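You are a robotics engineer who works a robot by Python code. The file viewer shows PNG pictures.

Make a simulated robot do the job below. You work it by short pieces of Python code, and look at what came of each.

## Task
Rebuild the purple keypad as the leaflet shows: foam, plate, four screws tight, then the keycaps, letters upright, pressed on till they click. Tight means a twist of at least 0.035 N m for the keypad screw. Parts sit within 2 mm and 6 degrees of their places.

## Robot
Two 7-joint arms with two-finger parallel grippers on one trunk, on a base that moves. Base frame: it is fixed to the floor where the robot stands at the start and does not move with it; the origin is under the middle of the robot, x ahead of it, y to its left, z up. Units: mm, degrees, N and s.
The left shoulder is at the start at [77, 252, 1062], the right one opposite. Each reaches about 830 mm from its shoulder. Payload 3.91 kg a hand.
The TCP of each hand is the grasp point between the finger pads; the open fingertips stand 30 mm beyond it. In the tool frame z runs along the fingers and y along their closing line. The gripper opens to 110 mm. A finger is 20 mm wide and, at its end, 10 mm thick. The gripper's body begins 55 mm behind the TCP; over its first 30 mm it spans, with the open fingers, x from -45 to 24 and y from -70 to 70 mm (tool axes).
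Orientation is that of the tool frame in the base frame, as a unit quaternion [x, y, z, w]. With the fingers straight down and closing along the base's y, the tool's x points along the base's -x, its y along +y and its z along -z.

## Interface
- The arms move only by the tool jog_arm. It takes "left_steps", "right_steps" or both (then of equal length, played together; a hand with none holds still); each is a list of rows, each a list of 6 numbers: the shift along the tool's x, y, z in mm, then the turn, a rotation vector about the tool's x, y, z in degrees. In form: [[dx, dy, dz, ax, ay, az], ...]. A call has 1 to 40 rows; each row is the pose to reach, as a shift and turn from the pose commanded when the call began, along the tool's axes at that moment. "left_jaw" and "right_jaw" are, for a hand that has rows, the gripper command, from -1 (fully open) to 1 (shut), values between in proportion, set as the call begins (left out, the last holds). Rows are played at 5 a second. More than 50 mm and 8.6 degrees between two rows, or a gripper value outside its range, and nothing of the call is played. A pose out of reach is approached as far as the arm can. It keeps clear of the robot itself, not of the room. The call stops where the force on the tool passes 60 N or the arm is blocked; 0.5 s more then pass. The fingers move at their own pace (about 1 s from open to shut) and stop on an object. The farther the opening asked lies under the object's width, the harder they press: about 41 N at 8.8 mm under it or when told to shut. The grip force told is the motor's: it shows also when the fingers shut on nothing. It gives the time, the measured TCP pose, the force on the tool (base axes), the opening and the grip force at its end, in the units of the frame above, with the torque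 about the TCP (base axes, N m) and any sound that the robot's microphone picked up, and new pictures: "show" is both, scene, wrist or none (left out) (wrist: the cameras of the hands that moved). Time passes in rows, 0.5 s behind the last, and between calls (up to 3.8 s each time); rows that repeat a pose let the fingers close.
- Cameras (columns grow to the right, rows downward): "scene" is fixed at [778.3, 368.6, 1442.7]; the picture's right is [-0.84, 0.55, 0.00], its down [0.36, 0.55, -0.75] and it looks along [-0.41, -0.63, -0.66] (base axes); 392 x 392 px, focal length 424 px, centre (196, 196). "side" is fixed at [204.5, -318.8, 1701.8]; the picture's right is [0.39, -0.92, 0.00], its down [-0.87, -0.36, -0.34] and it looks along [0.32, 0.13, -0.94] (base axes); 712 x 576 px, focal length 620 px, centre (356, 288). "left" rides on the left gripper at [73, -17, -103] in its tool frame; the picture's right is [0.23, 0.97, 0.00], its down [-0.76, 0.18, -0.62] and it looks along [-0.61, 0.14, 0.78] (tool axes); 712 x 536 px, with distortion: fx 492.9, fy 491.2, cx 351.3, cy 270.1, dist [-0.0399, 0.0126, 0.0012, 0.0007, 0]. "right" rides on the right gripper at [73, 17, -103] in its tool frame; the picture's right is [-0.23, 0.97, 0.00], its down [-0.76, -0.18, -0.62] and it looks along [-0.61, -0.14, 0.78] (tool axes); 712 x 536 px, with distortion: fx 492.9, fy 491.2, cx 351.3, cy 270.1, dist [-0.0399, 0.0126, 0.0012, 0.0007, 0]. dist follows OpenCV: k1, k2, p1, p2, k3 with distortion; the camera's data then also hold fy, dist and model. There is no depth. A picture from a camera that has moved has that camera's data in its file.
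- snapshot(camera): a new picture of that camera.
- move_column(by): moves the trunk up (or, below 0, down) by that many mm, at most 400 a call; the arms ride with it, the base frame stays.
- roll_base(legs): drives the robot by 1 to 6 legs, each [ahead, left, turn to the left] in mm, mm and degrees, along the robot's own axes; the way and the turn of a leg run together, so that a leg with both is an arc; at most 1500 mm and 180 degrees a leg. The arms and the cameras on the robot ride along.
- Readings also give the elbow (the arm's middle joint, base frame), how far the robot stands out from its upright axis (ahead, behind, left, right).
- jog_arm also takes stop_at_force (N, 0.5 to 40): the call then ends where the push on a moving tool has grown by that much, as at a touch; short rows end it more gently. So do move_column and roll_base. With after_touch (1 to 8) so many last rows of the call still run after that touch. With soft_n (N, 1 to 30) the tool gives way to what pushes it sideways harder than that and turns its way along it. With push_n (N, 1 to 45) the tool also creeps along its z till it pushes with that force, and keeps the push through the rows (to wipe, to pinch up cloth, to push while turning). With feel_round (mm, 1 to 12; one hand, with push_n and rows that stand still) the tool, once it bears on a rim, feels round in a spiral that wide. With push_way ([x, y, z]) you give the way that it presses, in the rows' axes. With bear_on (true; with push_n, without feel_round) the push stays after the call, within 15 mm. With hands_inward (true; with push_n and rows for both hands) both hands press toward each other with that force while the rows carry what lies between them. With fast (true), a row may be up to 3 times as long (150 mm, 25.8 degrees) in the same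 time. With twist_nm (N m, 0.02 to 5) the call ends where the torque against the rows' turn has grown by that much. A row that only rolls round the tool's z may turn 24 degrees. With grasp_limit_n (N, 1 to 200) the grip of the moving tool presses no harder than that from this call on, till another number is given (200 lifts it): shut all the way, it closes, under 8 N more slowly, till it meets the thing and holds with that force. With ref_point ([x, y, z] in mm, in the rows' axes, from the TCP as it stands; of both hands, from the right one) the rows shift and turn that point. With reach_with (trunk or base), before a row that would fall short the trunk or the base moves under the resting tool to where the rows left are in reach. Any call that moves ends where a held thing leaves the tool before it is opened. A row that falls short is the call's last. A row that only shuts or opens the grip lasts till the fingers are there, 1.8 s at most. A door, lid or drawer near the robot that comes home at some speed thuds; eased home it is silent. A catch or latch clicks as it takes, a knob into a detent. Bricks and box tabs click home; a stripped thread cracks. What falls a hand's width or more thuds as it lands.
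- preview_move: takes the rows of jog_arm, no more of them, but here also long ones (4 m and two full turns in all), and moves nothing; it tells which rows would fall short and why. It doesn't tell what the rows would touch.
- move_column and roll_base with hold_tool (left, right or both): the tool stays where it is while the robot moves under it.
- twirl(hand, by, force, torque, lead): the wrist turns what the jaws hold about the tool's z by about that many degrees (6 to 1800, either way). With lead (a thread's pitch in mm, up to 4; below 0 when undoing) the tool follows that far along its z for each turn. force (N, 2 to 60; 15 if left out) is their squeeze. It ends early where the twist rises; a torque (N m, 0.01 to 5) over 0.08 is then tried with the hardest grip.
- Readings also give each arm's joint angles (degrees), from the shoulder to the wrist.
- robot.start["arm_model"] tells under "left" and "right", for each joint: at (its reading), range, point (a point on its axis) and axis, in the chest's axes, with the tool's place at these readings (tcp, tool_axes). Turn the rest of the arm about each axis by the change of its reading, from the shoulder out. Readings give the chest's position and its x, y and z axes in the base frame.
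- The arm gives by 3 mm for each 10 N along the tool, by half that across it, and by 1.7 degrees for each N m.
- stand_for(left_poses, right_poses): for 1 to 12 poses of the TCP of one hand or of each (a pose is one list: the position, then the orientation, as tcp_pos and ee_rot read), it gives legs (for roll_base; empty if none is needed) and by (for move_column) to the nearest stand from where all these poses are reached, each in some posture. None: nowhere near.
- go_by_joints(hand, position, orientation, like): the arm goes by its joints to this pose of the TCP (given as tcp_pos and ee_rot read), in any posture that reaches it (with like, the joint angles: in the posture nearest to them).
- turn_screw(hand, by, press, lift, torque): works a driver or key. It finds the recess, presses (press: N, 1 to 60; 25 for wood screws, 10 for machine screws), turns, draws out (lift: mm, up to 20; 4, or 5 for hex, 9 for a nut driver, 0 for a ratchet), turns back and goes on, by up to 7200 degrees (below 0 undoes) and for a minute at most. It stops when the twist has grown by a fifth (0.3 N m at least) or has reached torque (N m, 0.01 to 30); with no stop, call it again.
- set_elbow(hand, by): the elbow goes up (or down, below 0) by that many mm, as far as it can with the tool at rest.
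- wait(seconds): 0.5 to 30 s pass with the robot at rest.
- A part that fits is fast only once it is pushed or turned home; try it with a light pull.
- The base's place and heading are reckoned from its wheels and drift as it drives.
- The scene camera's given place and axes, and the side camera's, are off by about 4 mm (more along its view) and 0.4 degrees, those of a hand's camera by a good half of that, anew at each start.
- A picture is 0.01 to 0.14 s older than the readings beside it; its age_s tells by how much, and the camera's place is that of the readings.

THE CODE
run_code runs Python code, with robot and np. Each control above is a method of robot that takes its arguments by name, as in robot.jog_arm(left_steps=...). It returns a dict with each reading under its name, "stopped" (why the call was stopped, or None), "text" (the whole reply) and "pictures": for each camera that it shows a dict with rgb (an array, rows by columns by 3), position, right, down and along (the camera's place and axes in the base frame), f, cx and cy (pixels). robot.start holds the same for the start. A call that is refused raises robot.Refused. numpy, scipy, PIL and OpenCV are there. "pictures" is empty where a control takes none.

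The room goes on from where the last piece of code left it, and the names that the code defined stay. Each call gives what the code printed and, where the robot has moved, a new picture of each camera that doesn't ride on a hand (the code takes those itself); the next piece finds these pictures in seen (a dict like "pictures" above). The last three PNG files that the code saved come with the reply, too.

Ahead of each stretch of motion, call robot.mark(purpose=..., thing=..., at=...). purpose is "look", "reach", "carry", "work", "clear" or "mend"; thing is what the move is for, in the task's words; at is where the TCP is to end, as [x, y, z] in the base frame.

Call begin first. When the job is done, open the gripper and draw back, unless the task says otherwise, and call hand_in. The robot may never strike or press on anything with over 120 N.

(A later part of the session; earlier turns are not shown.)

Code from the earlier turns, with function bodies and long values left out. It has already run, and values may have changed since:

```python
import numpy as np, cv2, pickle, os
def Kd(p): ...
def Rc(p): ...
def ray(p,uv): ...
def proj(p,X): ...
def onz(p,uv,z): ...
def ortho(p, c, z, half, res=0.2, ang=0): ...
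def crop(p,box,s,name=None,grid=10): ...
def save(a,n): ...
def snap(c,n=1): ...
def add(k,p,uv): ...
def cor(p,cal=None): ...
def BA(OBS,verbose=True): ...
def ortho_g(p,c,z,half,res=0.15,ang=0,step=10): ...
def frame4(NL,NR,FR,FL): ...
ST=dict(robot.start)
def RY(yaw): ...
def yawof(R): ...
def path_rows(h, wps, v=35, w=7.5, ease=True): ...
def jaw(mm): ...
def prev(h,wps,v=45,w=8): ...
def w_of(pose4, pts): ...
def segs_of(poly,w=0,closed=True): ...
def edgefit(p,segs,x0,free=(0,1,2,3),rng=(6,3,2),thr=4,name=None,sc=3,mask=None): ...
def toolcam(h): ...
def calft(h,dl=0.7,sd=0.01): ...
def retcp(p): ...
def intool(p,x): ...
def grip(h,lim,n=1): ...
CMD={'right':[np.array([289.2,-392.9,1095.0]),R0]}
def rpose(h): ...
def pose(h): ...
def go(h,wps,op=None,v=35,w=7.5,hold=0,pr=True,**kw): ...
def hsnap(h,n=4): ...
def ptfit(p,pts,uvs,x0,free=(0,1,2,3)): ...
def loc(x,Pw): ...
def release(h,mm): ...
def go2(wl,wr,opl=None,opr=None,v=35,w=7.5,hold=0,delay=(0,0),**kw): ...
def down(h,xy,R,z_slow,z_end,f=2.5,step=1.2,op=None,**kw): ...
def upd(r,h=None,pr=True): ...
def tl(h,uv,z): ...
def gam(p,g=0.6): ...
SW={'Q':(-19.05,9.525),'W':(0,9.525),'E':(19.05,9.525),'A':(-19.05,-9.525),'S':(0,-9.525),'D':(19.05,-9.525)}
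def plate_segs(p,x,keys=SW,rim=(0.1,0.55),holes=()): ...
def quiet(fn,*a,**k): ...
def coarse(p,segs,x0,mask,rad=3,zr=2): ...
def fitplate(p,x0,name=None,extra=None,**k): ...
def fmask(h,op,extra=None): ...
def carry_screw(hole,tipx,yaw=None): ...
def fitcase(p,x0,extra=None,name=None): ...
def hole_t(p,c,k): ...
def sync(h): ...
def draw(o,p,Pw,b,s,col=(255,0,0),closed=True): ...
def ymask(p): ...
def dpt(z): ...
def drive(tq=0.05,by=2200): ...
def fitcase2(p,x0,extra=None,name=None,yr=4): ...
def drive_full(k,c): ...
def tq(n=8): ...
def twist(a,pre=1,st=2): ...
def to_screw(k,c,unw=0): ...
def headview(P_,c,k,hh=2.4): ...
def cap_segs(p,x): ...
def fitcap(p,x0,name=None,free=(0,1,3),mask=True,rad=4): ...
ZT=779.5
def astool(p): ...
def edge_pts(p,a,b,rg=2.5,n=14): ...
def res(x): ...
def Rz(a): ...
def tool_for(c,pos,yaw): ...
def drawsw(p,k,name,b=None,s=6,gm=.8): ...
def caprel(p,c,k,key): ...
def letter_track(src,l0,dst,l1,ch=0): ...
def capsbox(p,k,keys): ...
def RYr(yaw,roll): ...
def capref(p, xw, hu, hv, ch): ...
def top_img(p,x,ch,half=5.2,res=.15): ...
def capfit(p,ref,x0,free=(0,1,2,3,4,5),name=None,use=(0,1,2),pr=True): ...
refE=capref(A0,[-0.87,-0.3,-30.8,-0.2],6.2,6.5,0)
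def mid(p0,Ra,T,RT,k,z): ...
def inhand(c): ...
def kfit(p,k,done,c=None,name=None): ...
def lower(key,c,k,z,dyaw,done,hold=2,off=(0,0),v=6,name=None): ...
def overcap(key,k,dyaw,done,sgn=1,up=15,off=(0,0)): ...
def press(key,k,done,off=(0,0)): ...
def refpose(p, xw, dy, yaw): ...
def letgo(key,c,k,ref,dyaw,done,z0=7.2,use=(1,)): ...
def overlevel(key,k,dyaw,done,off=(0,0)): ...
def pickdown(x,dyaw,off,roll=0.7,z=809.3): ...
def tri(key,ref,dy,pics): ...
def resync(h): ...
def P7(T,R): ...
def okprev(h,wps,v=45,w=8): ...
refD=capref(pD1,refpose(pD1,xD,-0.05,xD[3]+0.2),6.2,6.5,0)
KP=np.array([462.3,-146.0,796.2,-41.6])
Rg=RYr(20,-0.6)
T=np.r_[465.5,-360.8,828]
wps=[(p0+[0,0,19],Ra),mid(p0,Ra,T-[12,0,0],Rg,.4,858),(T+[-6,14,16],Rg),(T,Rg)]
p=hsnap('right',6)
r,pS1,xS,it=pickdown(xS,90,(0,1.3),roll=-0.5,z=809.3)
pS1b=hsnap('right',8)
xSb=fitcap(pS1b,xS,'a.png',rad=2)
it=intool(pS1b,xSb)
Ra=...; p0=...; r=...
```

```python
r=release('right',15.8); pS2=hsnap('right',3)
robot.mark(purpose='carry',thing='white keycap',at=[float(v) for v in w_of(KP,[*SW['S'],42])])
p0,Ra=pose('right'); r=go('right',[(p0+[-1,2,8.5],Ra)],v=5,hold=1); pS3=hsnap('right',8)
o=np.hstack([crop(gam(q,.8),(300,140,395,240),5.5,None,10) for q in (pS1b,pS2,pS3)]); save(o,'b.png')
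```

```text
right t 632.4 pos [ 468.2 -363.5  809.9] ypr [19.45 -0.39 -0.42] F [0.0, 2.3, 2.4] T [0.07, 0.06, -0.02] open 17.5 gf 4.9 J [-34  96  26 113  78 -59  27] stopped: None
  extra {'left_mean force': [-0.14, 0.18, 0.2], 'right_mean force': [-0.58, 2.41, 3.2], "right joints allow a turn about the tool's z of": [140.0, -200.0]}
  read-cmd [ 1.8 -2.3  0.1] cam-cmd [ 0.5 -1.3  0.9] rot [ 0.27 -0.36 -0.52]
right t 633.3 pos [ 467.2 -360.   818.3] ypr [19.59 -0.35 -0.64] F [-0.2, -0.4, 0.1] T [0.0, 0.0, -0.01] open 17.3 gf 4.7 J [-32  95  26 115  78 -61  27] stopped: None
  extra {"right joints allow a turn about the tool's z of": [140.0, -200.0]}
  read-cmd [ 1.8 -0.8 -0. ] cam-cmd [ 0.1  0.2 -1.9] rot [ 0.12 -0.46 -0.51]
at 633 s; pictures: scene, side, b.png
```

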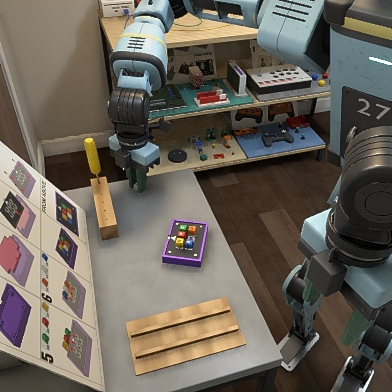

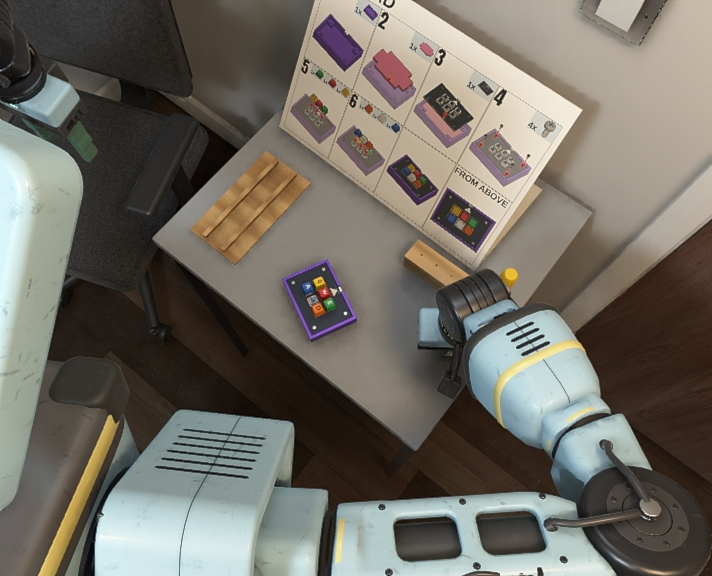

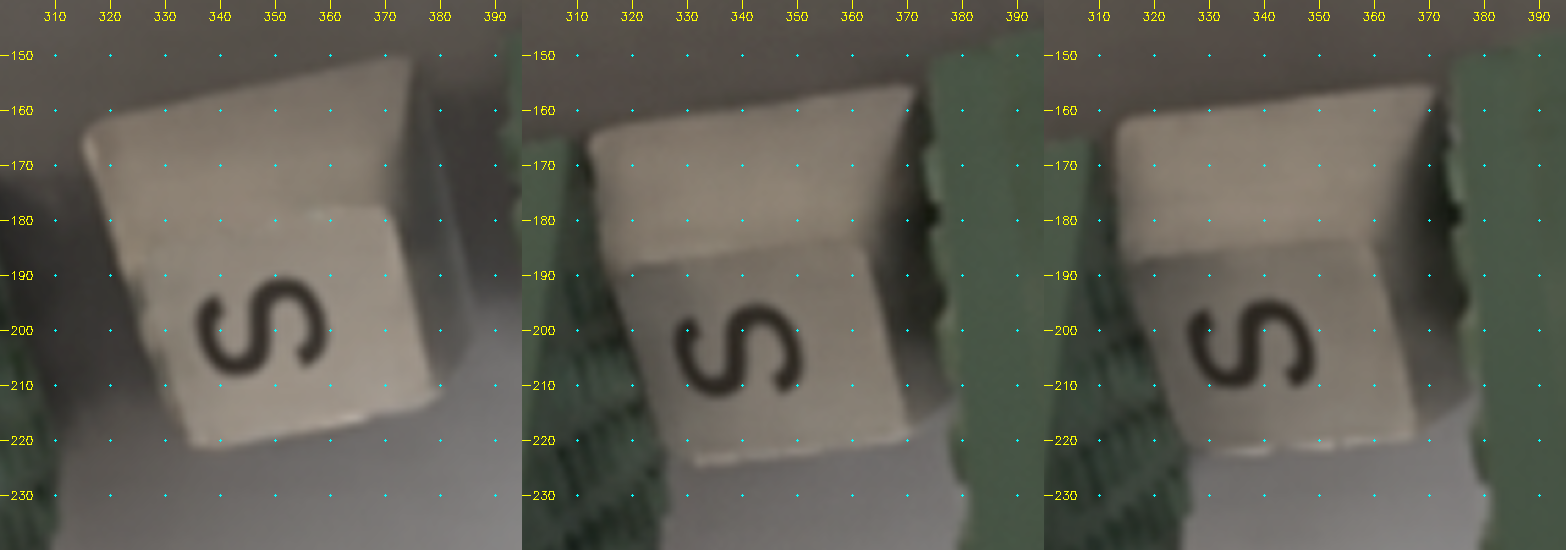

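```python
refS=capref(pS1b,refpose(pS1b,xSb,0.45,xSb[3]+89.8),6.7,6.0,1)
cS=capfit(astool(pS3),refS,[0,0,-29.3,0.1,0,12],free=(0,1,2,5),use=(0,),name='b.png')
cS2=capfit(astool(pS3),refS,[0,0,-29.3,0.1,0,12],free=(0,1,5),use=(0,))
assert abs(cS[2]-cS2[2])<1.6
cS=(cS+cS2)/2
T,RT=tool_for(cS,w_of(KP,[*SW['S'],23]),KP[3]+90); print(T,yawof(RT))
p0,Ra=pose('right')
wps=[(p0+[-6,25,18],Ra),mid(p0,Ra,T,RT,.45,855),mid(p0,Ra,T,RT,.87,859),(T,RT)]
if okprev('right',wps+[(T-[0,0,14],RT)]):
    r=go('right',wps,v=30,hold=2)
    p=hsnap('right',8); pS4=p
    c2=capfit(astool(p),refS,cS,free=(0,1,2,5),use=(0,))
    k=kfit(p,KP,'EWQAD',cS,'a.png'); drawsw(p,k,'c.png'); print(caprel(p,cS,k,'S'))
```

```text
line [-0.    -8.714]
  line [ 0.063 -5.902]
  line [-0.006  6.502]
cap [ -0.75   0.05 -29.77   0.1    0.    12.72] cost 2.56 ncc 0.987
cap [ -0.99   0.18 -29.3    0.1    0.    13.14] cost 2.68 ncc 0.987
[ 450.89648678 -134.71337192  849.51388052] [ 48.30253639  -0.02237958 -12.93206522]
every row is in reach
right t 635.6 pos [ 454.6 -135.7  847.3] ypr [ 47.65  -0.37 -13.09] F [0.7, 0.6, -0.1] T [0.0, 0.01, 0.01] open 17.3 gf 4.8 J [-48 140  41 125  70 -62  56] stopped: None
  extra {'left_mean force': [-0.02, -0.2, 0.09], 'right_mean force': [0.16, 0.17, -0.05], "right joints allow a turn about the tool's z of": [120.0, -230.0]}
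  read-cmd [ 3.7 -1.  -2.2] cam-cmd [ 2.7 -1.4 -2. ] rot [ 0.22 -0.31 -0.65]
cap [ -1.1    0.18 -29.21   0.1    0.    12.92] cost 3.52 ncc 0.982
fit [ 462.57 -145.96  798.75  -41.4 ] n 247 mad 0.26 
[ 0.17 -0.17 21.95 89.8   0.    0.  ]
at 636 s; pictures: scene, side, b.png, a.png, c.png
```

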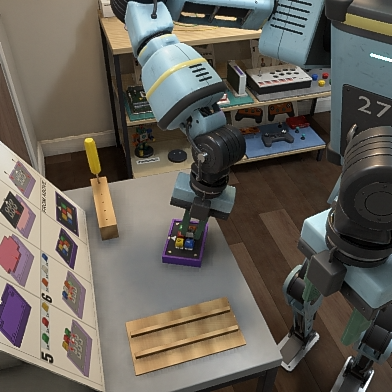

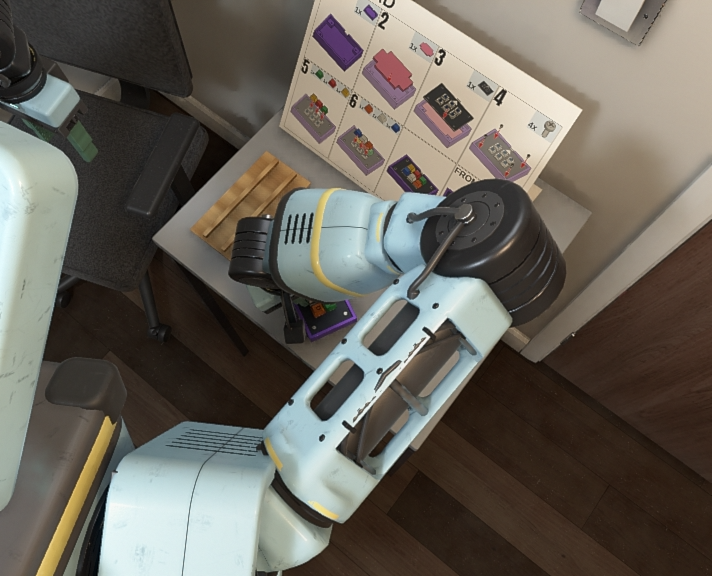

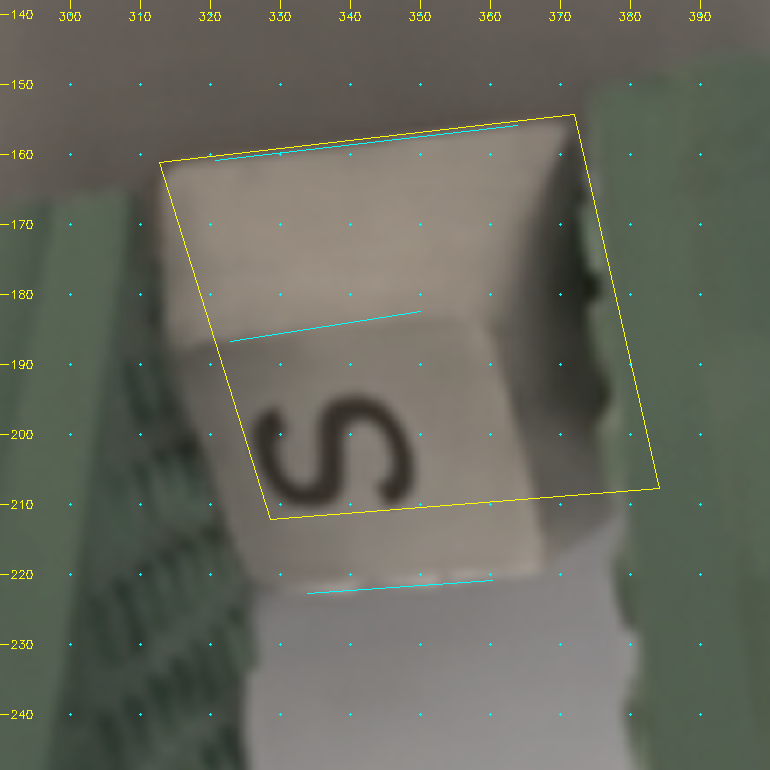

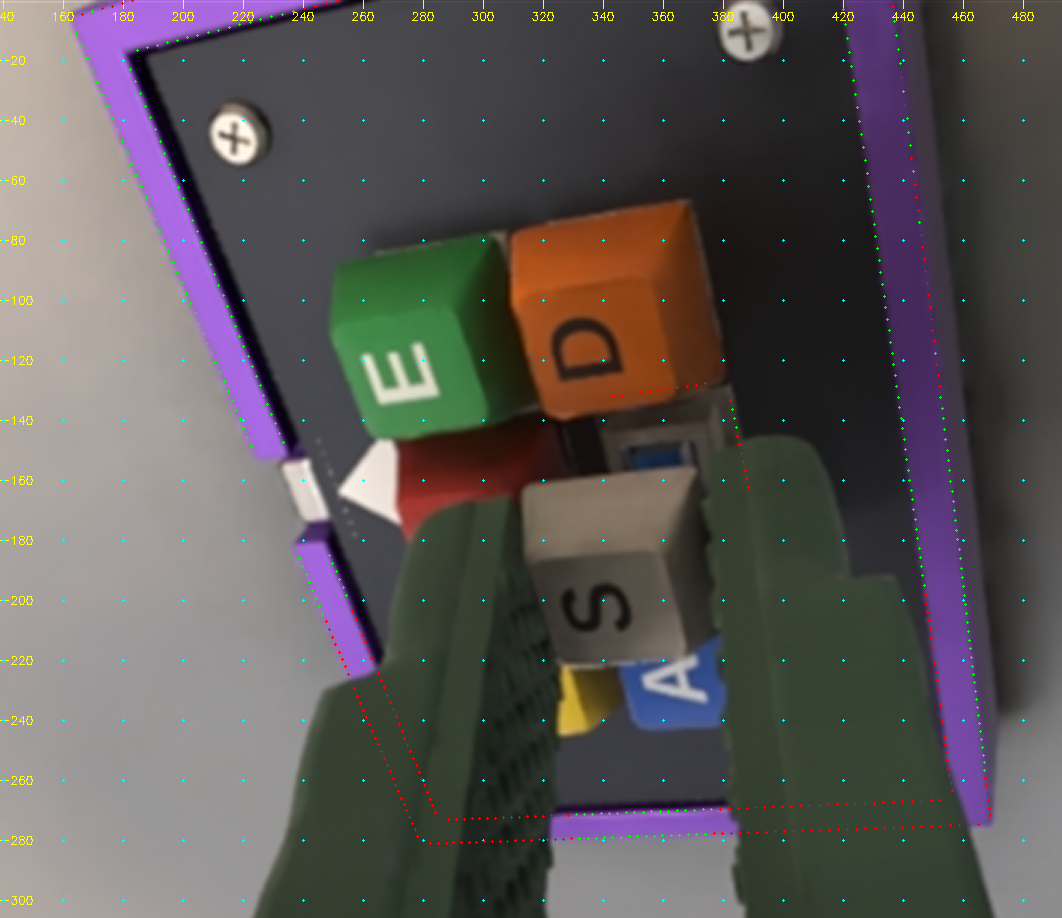

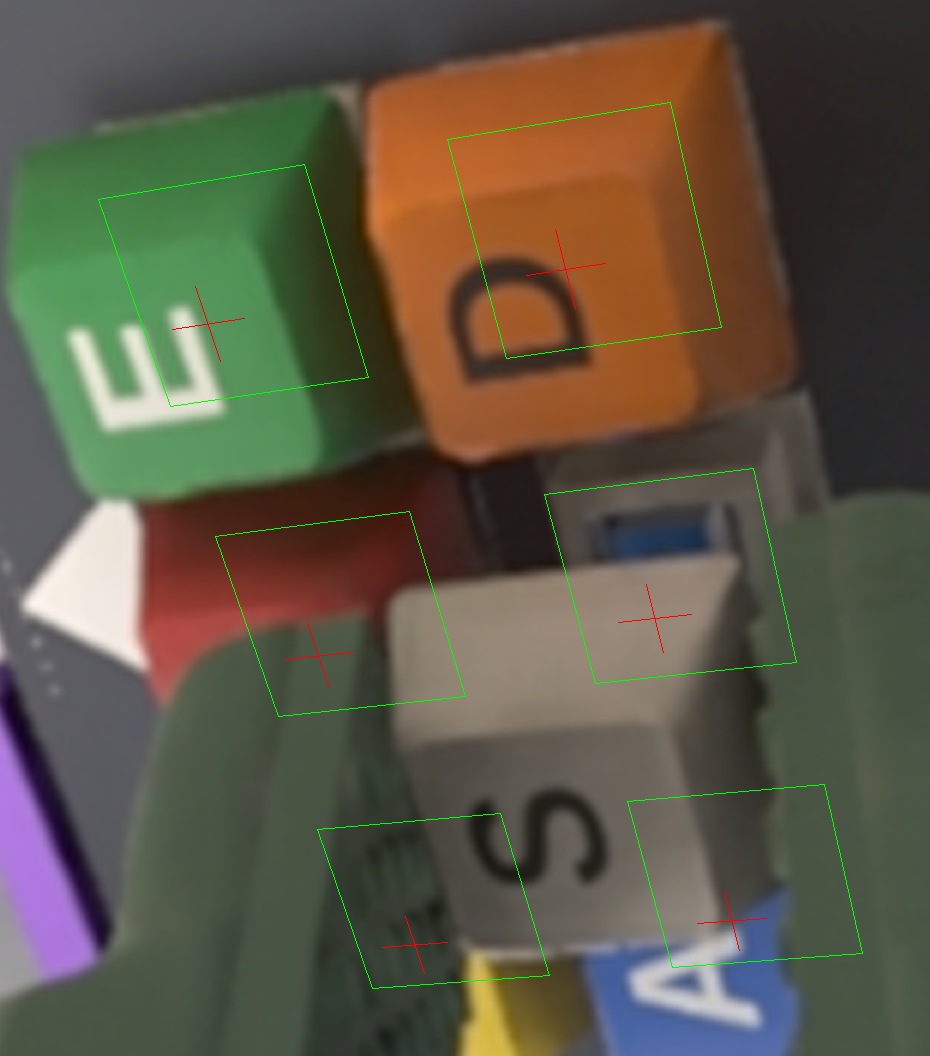

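```python
def nb(p,k,keys=(('D',refD,0),('E',refE,0))):
    out=[]
    for key,ref,dy in keys:
        x=capfit(p,ref,np.r_[w_of(k,[*SW[key],6.3]),k[3]+dy],free=(0,1,3),use=(),pr=False); o=loc(k,x[:3])[:2]-SW[key]; out.append(o); print(' ',key,o.round(2),round(x[3]-k[3]-dy,2))
    return out
nb(pS4,k)
cS=np.array([-0.95,0.1,-29.4,0.1,0,12.9])
pS5,k,rel=lower('S',cS,k,15.2,90,'EWQAD',v=4,name='a.png'); nb(pS5,k)
c2=capfit(astool(pS5),refS,cS,free=(0,1,5),use=(0,))
```

```text
D [ 0.16 -0.13] 0.66
  E [0.43 0.06] 0.7
right t 636.7 pos [ 453.1 -136.1  841.4] ypr [ 48.17  -0.36 -12.99] F [0.3, 1.2, -0.4] T [-0.02, -0.04, 0.03] open 17.3 gf 4.4 J [-49 140  40 125  69 -62  56] stopped: None
  extra {'left_mean force': [0.55, -0.23, 0.31], 'right_mean force': [0.21, -0.17, -0.07], "right joints allow a turn about the tool's z of": [120.0, -230.0]}
  read-cmd [ 1.9 -1.4 -1.2] cam-cmd [ 3.3 -1.5 -1.2] rot [ 0.21 -0.24 -0.42]
fit [ 462.66 -145.33  797.96  -41.62] n 237 mad 0.25 
[ 0.57  0.35 15.99 90.21  0.    0.  ]
  D [ 0.05 -0.16] -0.21
  E [0.36 0.06] 0.59
cap [ -0.97   0.18 -29.4    0.1    0.    13.16] cost 2.69 ncc 0.987
at 637 s; pictures: scene, side, a.png
```

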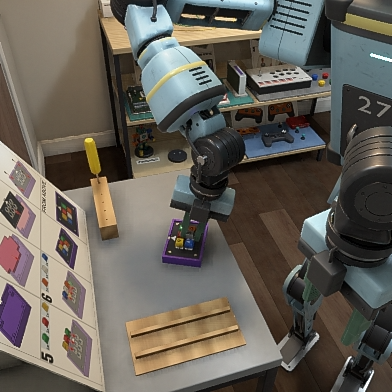

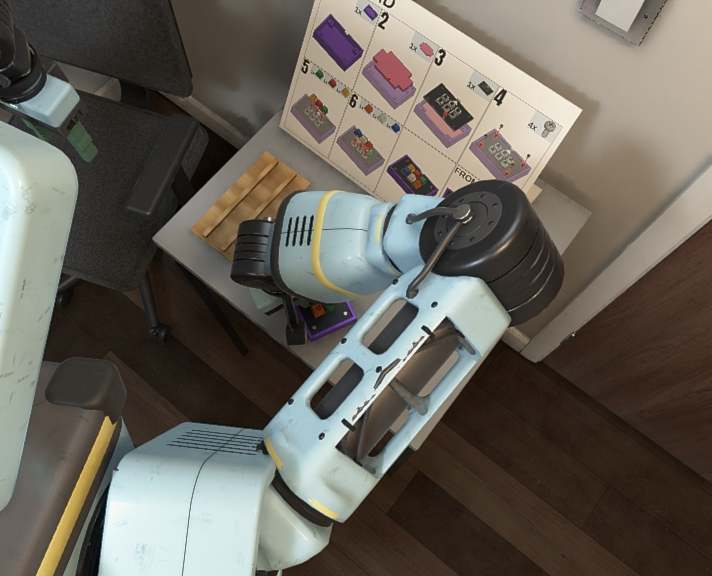

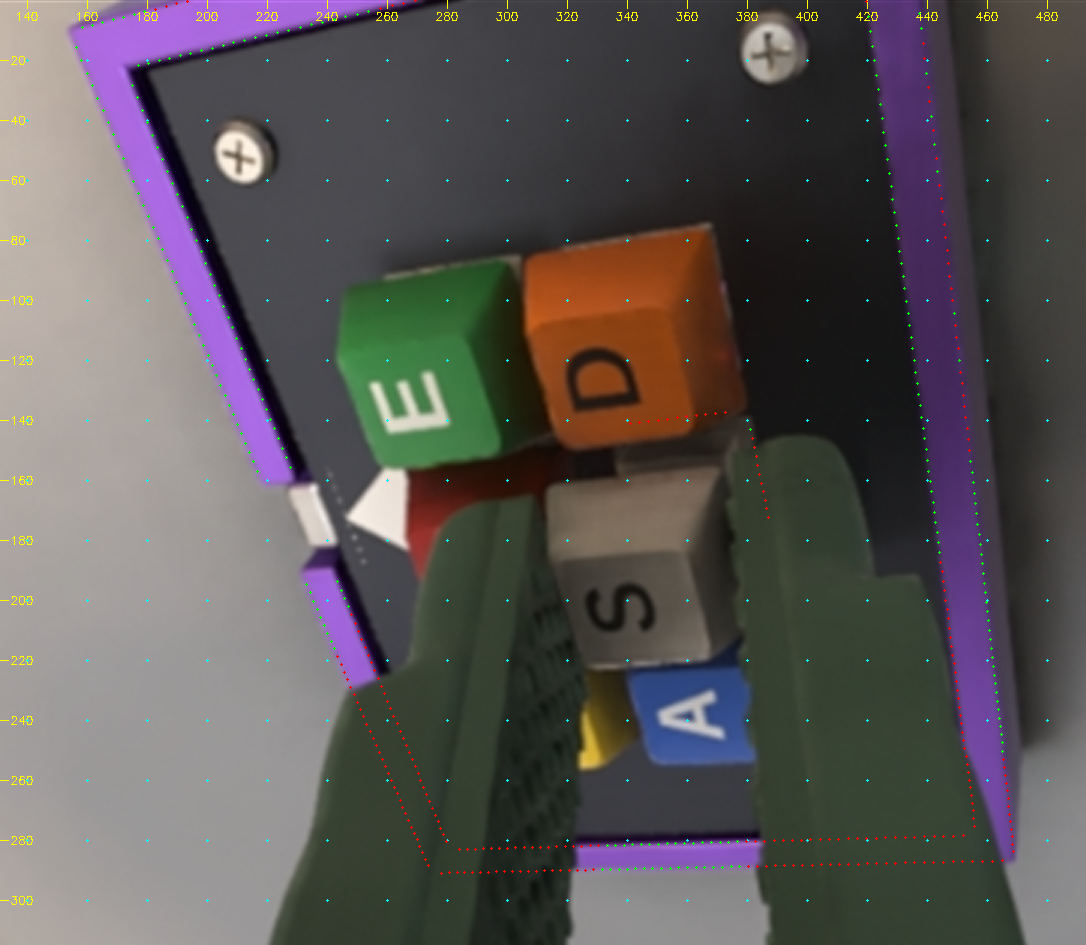

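```python
pS6,k,rel=lower('S',cS,k,12.7,90,'EWQAD',off=(0.1,0.0),v=2,name='b.png'); nb(pS6,k)
c2=capfit(astool(pS6),refS,cS,free=(0,1,5),use=(0,))
if np.hypot(*rel[:2])<0.55 and rel[2]<13.4:
    pS7,k,rel=letgo('S',cS,k,refS,90,'EWQAD',use=())
```

```text
right t 637.8 pos [ 453.7 -135.6  837.9] ypr [ 47.74  -0.2  -12.89] F [-1.1, 0.4, 0.7] T [-0.01, 0.01, -0.04] open 17.3 gf 4.7 J [-49 140  40 125  69 -61  57] stopped: None
  extra {'left_mean force': [0.24, 0.39, -0.17], 'right_mean force': [-0.84, -0.06, 0.98], "right joints allow a turn about the tool's z of": [120.0, -230.0], 'heard': 'click'}
  read-cmd [ 2.4 -1.5 -1.4] cam-cmd [ 2.8 -2.3 -1.9] rot [ 0.14 -0.16 -0.66]
fit [ 463.22 -144.53  797.83  -41.63] n 249 mad 0.24 
[ 1.07  0.11 12.83 90.02  0.    0.  ]
  D [ 0.11 -0.15] -0.34
  E [0.39 0.06] 1.1
cap [ -0.97   0.18 -29.4    0.1    0.    13.19] cost 3.12 ncc 0.986
at 638 s; pictures: scene, side, b.png
```

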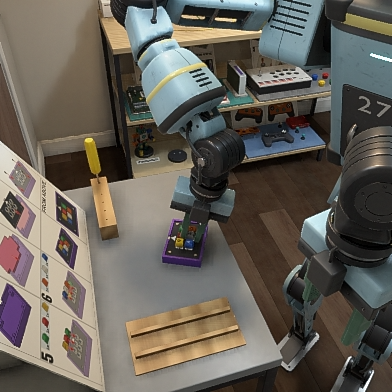

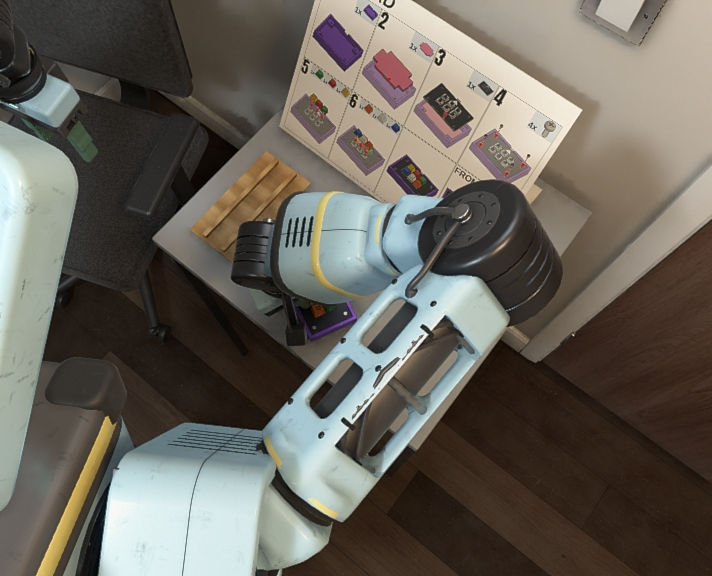

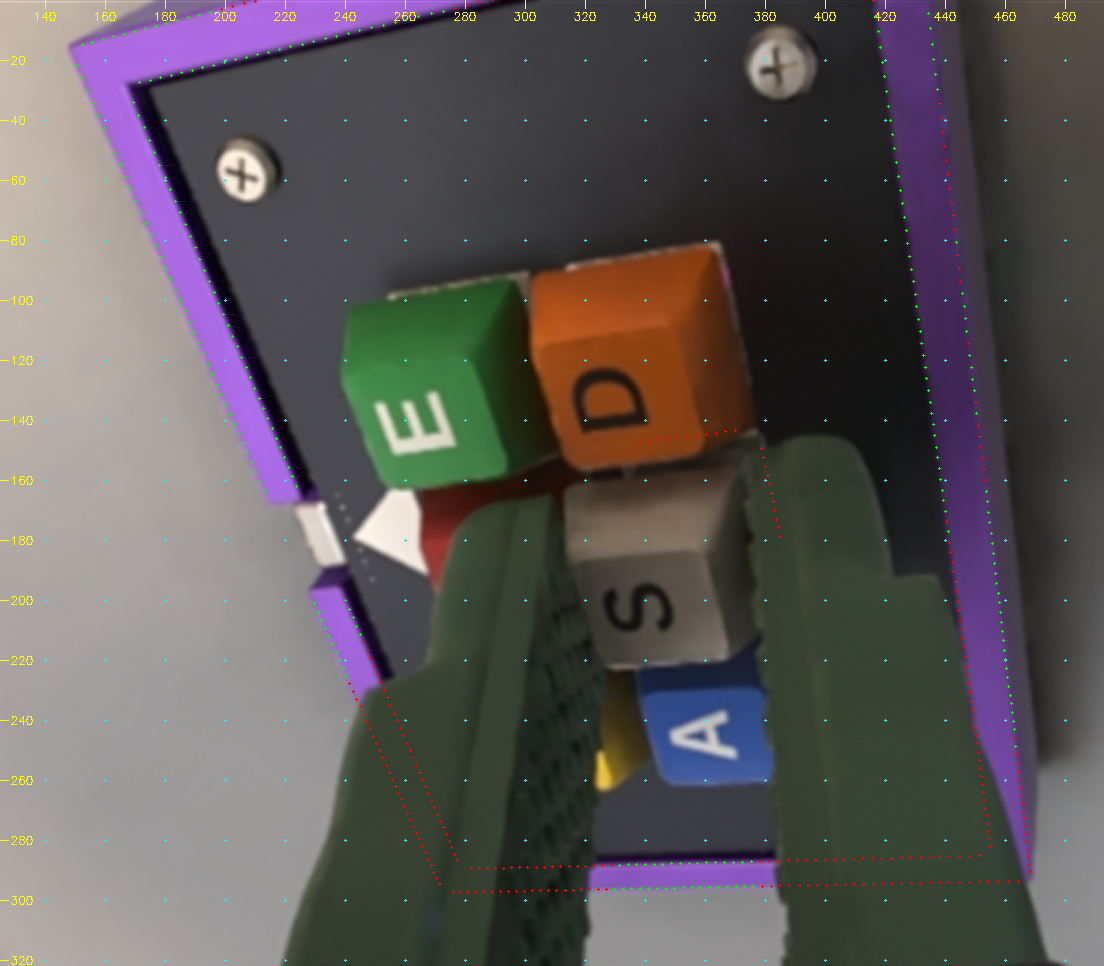

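```python
pS6,k,rel=lower('S',cS,k,12.8,90,'EWQAD',off=(0.2,0.0),v=2,hold=3,name='b.png')
if np.hypot(*rel[:2])<0.55 and rel[2]<13.6:
    pS7,k,rel=letgo('S',cS,k,refS,90,'EWQAD',use=())
```

```text
right t 638.8 pos [ 453.7 -135.3  838.1] ypr [ 47.64  -0.27 -13.05] F [-1.1, -2.5, 0.0] T [-0.08, 0.07, -0.04] open 17.3 gf 4.7 J [-49 141  40 124  69 -62  57] stopped: None
  extra {'left_mean force': [0.16, 0.17, -0.25], 'right_mean force': [-1.14, -1.7, 0.88], "right joints allow a turn about the tool's z of": [120.0, -230.0]}
  read-cmd [ 1.9 -2.  -1.2] cam-cmd [ 2.8 -3.8 -0.9] rot [ 0.01 -0.37 -0.78]
fit [ 463.72 -143.92  797.61  -41.46] n 249 mad 0.25 
[ 0.95  0.03 13.03 89.83  0.    0.  ]
at 639 s; pictures: scene, side, b.png
```

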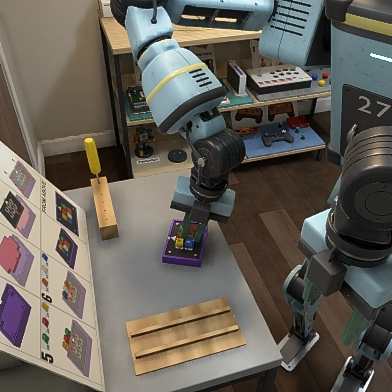

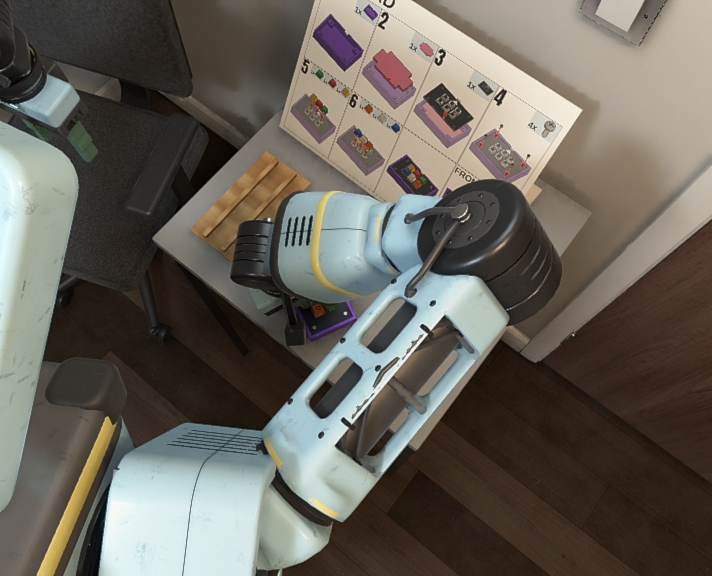

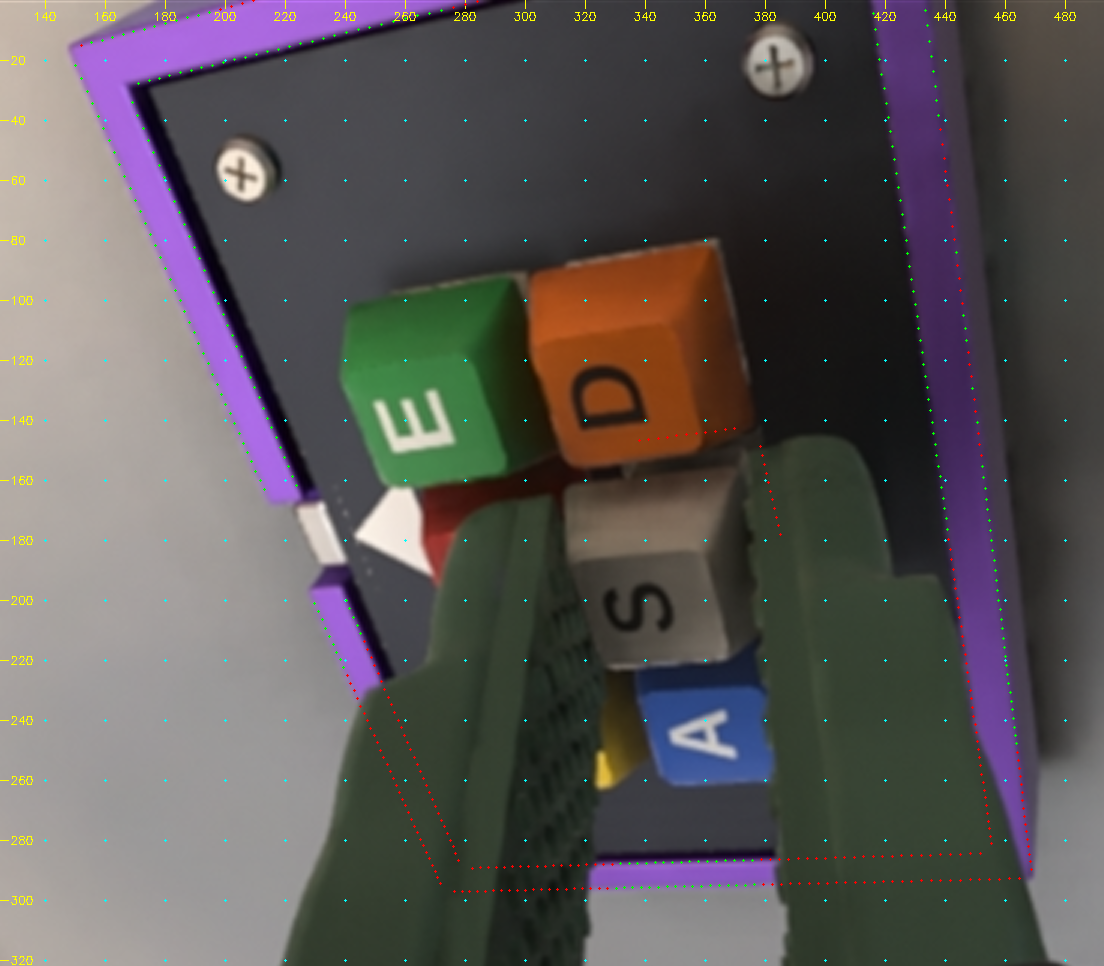

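```python
pS6b=hsnap('right',10)
k5_=kfit(pS5,KP,'EWQAD',cS)
o=np.hstack([ortho_g(dict(q,rgb=gam(q,.6)),w_of(kk,[0,3,0]),kk[2]+12,27,0.07,kk[3],5) for q,kk in ((pS5,k5_),(pS6b,k))]); save(o,'a.png')
```

```text
read-cmd [ 1.9 -2.  -1.2] cam-cmd [ 2.8 -3.8 -0.9] rot [ 0.01 -0.37 -0.78]
fit [ 462.66 -145.33  797.96  -41.62] n 237 mad 0.25
at 639 s; pictures: a.png
```

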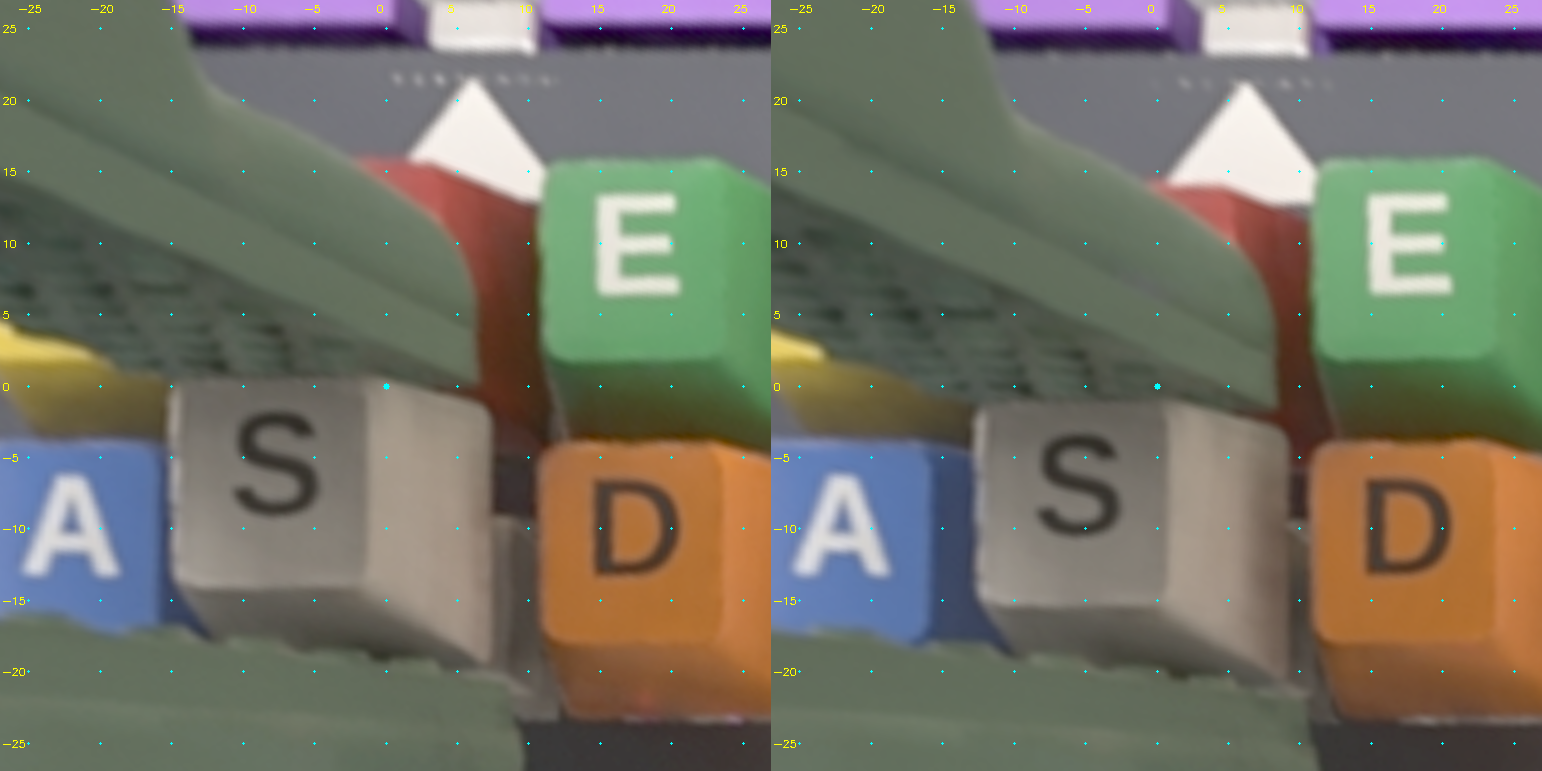

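```python
robot.mark(purpose='mend',thing='white keycap',at=[float(v) for v in pose('right')[0]])
p0,Ra=pose('right')
r=go('right',[(p0+[0,0,2.5],Ra)],v=3,hold=3)
pS6c=hsnap('right',8); k=kfit(pS6c,k,'EWQAD',cS); rel=caprel(pS6c,cS,k,'S'); print(rel)
c2=capfit(astool(pS6c),refS,cS,free=(0,1,5),use=(0,))
o=np.hstack([ortho_g(dict(q,rgb=gam(q,.6)),w_of(kk,[0,3,0]),kk[2]+12,27,0.07,kk[3],5) for q,kk in ((pS5,k5_),(pS6c,k))]); save(o,'a.png')
```

```text
right t 639.7 pos [ 454.6 -134.3  841.3] ypr [ 47.64  -0.31 -12.94] F [-1.4, 0.2, 1.2] T [-0.07, 0.06, -0.01] open 17.3 gf 4.7 J [-49 140  40 124  69 -62  56] stopped: None
  extra {'left_mean force': [0.11, -0.14, 0.01], 'right_mean force': [-1.73, -1.53, -0.04], "right joints allow a turn about the tool's z of": [120.0, -230.0]}
  read-cmd [ 2.8 -1.  -0.5] cam-cmd [ 2.7 -1.7 -1.4] rot [ 0.14 -0.22 -0.6 ]
fit [ 463.08 -144.21  797.97  -41.72] n 238 mad 0.26 
[ 0.36  0.32 15.17 90.09  0.    0.  ]
cap [ -0.96   0.19 -29.4    0.1    0.    13.28] cost 3.13 ncc 0.985
at 640 s; pictures: scene, side, a.png
```

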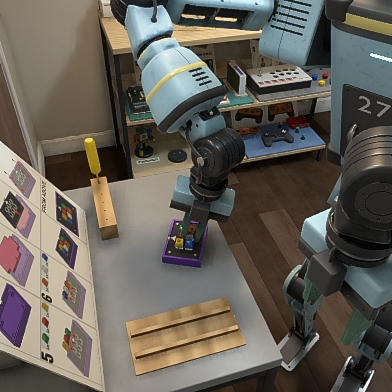

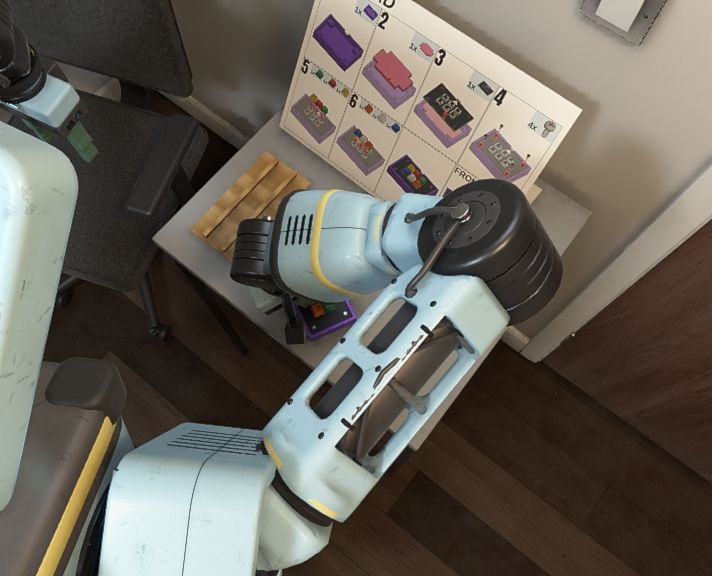

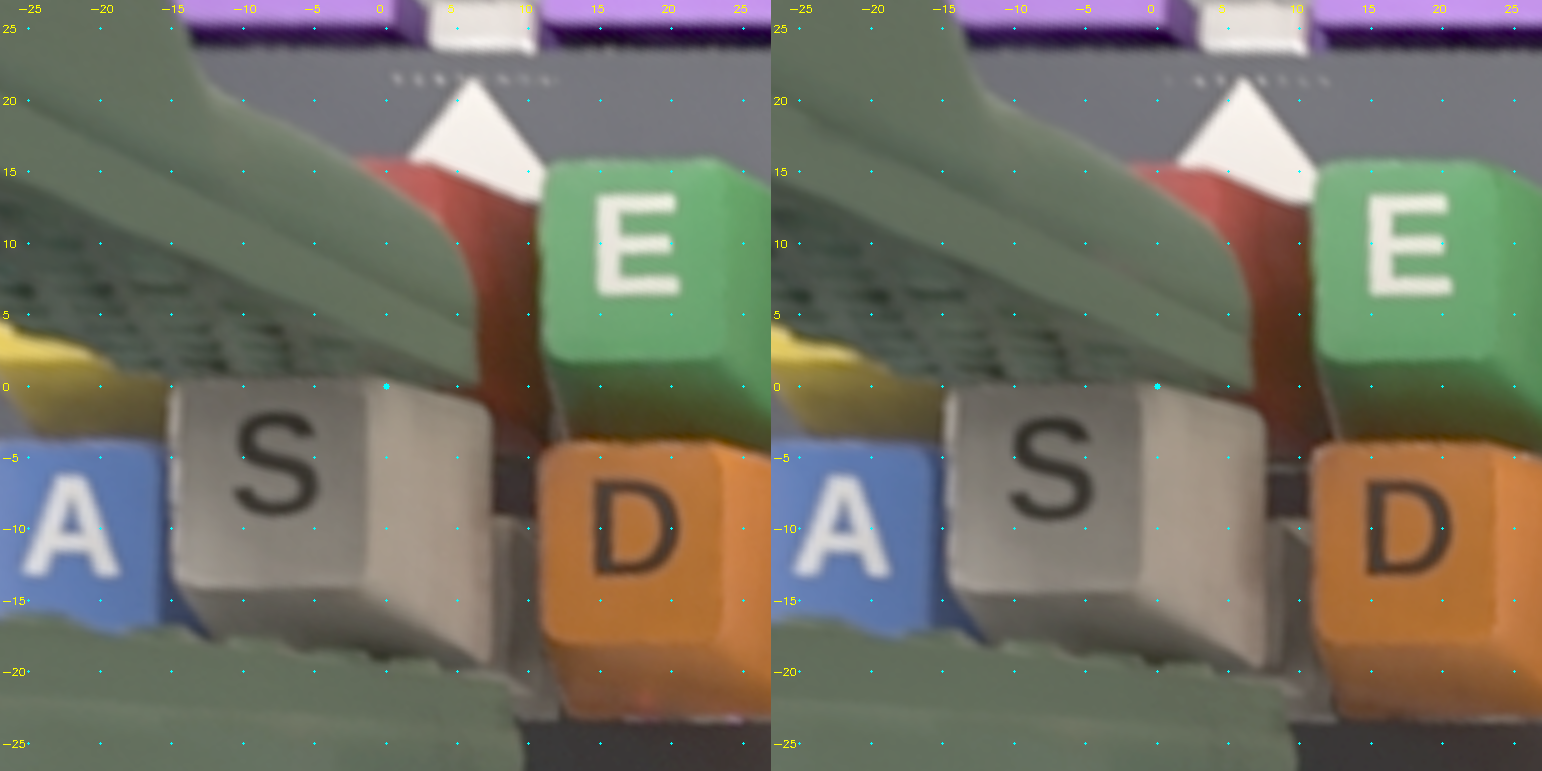

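```python
p0,Ra=pose('right')
d=w_of(k,[1.05,-0.2,-0.4])-k[:3]
r=go('right',[(p0+d,Ra)],v=3,hold=3)
pS6d=hsnap('right',8); k=kfit(pS6d,k,'EWQAD',cS); rel=caprel(pS6d,cS,k,'S'); print(rel); nb(pS6d,k)
o=np.hstack([ortho_g(dict(q,rgb=gam(q,.6)),w_of(kk,[0,3,0]),kk[2]+12,27,0.07,kk[3],5) for q,kk in ((pS5,k5_),(pS6d,k))]); save(o,'a.png')
```

```text
right t 640.6 pos [ 456.3 -134.6  839.7] ypr [ 47.65  -0.37 -13.09] F [0.0, -0.7, -0.1] T [-0.03, 0.03, -0.03] open 17.3 gf 4.7 J [-49 141  40 125  69 -62  57] stopped: None
  extra {'left_mean force': [-0.13, 0.03, 0.1], 'right_mean force': [0.36, -0.69, 0.98], "right joints allow a turn about the tool's z of": [120.0, -230.0]}
  read-cmd [ 5.4 -0.6 -1.7] cam-cmd [ 3.4 -0.4 -1.4] rot [ 0.22 -0.29 -0.72]
fit [ 462.92 -145.18  798.22  -41.72] n 242 mad 0.25 
[ 0.58 -0.41 14.51 90.09  0.    0.  ]
  D [ 0.12 -0.12] 0.12
  E [0.39 0.06] 0.89
at 641 s; pictures: scene, side, a.png
```

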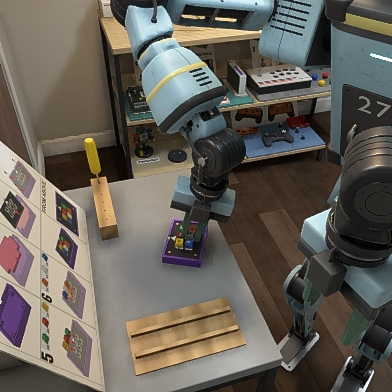

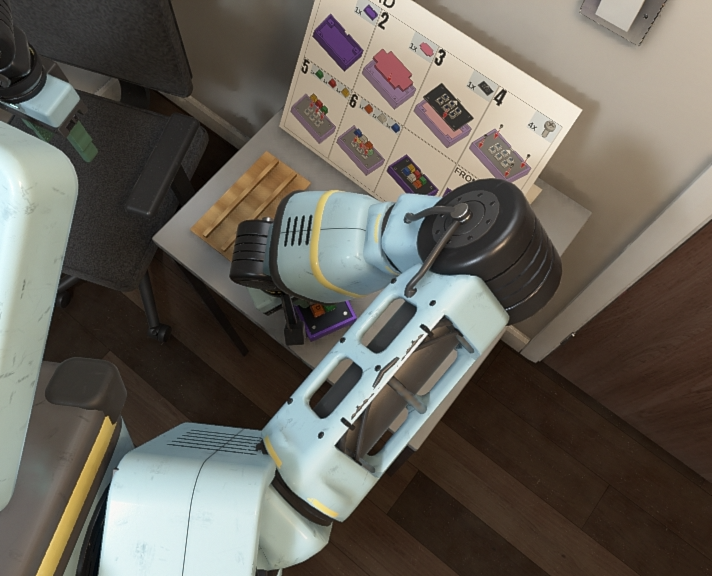

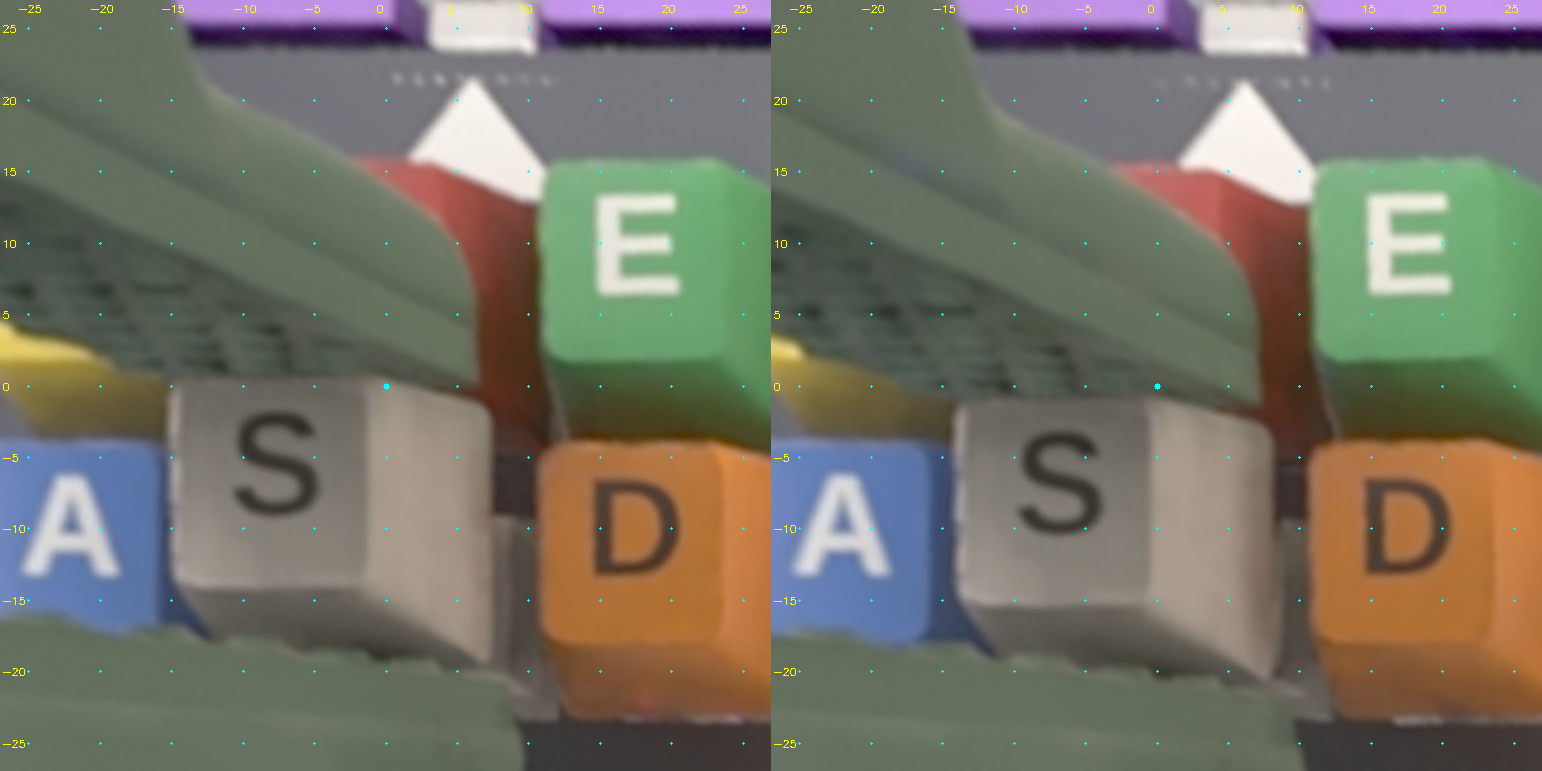

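```python
robot.mark(purpose='carry',thing='white keycap',at=[float(v) for v in pose('right')[0]])
r=release('right',22.3); pS7=hsnap('right',8); k=kfit(pS7,k,'EWQADS',None,'b.png')
x=capfit(pS7,refS,np.r_[w_of(k,[*SW['S'],7.2]),k[3]+90],free=(0,1,3),use=()); print('rest',(loc(k,x[:3])[:2]-SW['S']).round(2),x[3]-k[3]-90)
save(ortho_g(dict(pS7,rgb=gam(pS7,.6)),k,k[2]+16,30,0.07,k[3],5),'a.png')
```

```text
right t 641.2 pos [ 456.1 -134.4  839.8] ypr [ 47.75  -0.3  -12.94] F [0.4, -0.2, 0.0] T [0.01, -0.01, -0.04] open 22.4 gf 0.0 J [-49 141  40 125  69 -62  57] stopped: None
  extra {'left_mean force': [-0.18, 0.49, -0.19], 'right_mean force': [-0.21, -0.37, 0.73], "right joints allow a turn about the tool's z of": [120.0, -230.0]}
  read-cmd [ 5.2 -0.4 -1.6] cam-cmd [ 3.1 -0.3 -1.3] rot [ 0.22 -0.28 -0.71]
fit [ 463.22 -145.37  798.09  -41.81] n 229 mad 0.26 
cap [ 456.28 -138.93  805.29   48.13    0.      0.  ] cost 2.11 ncc 0.989
rest [-0.17  0.06] -0.05436934300047369
at 641 s; pictures: scene, side, b.png, a.png
```

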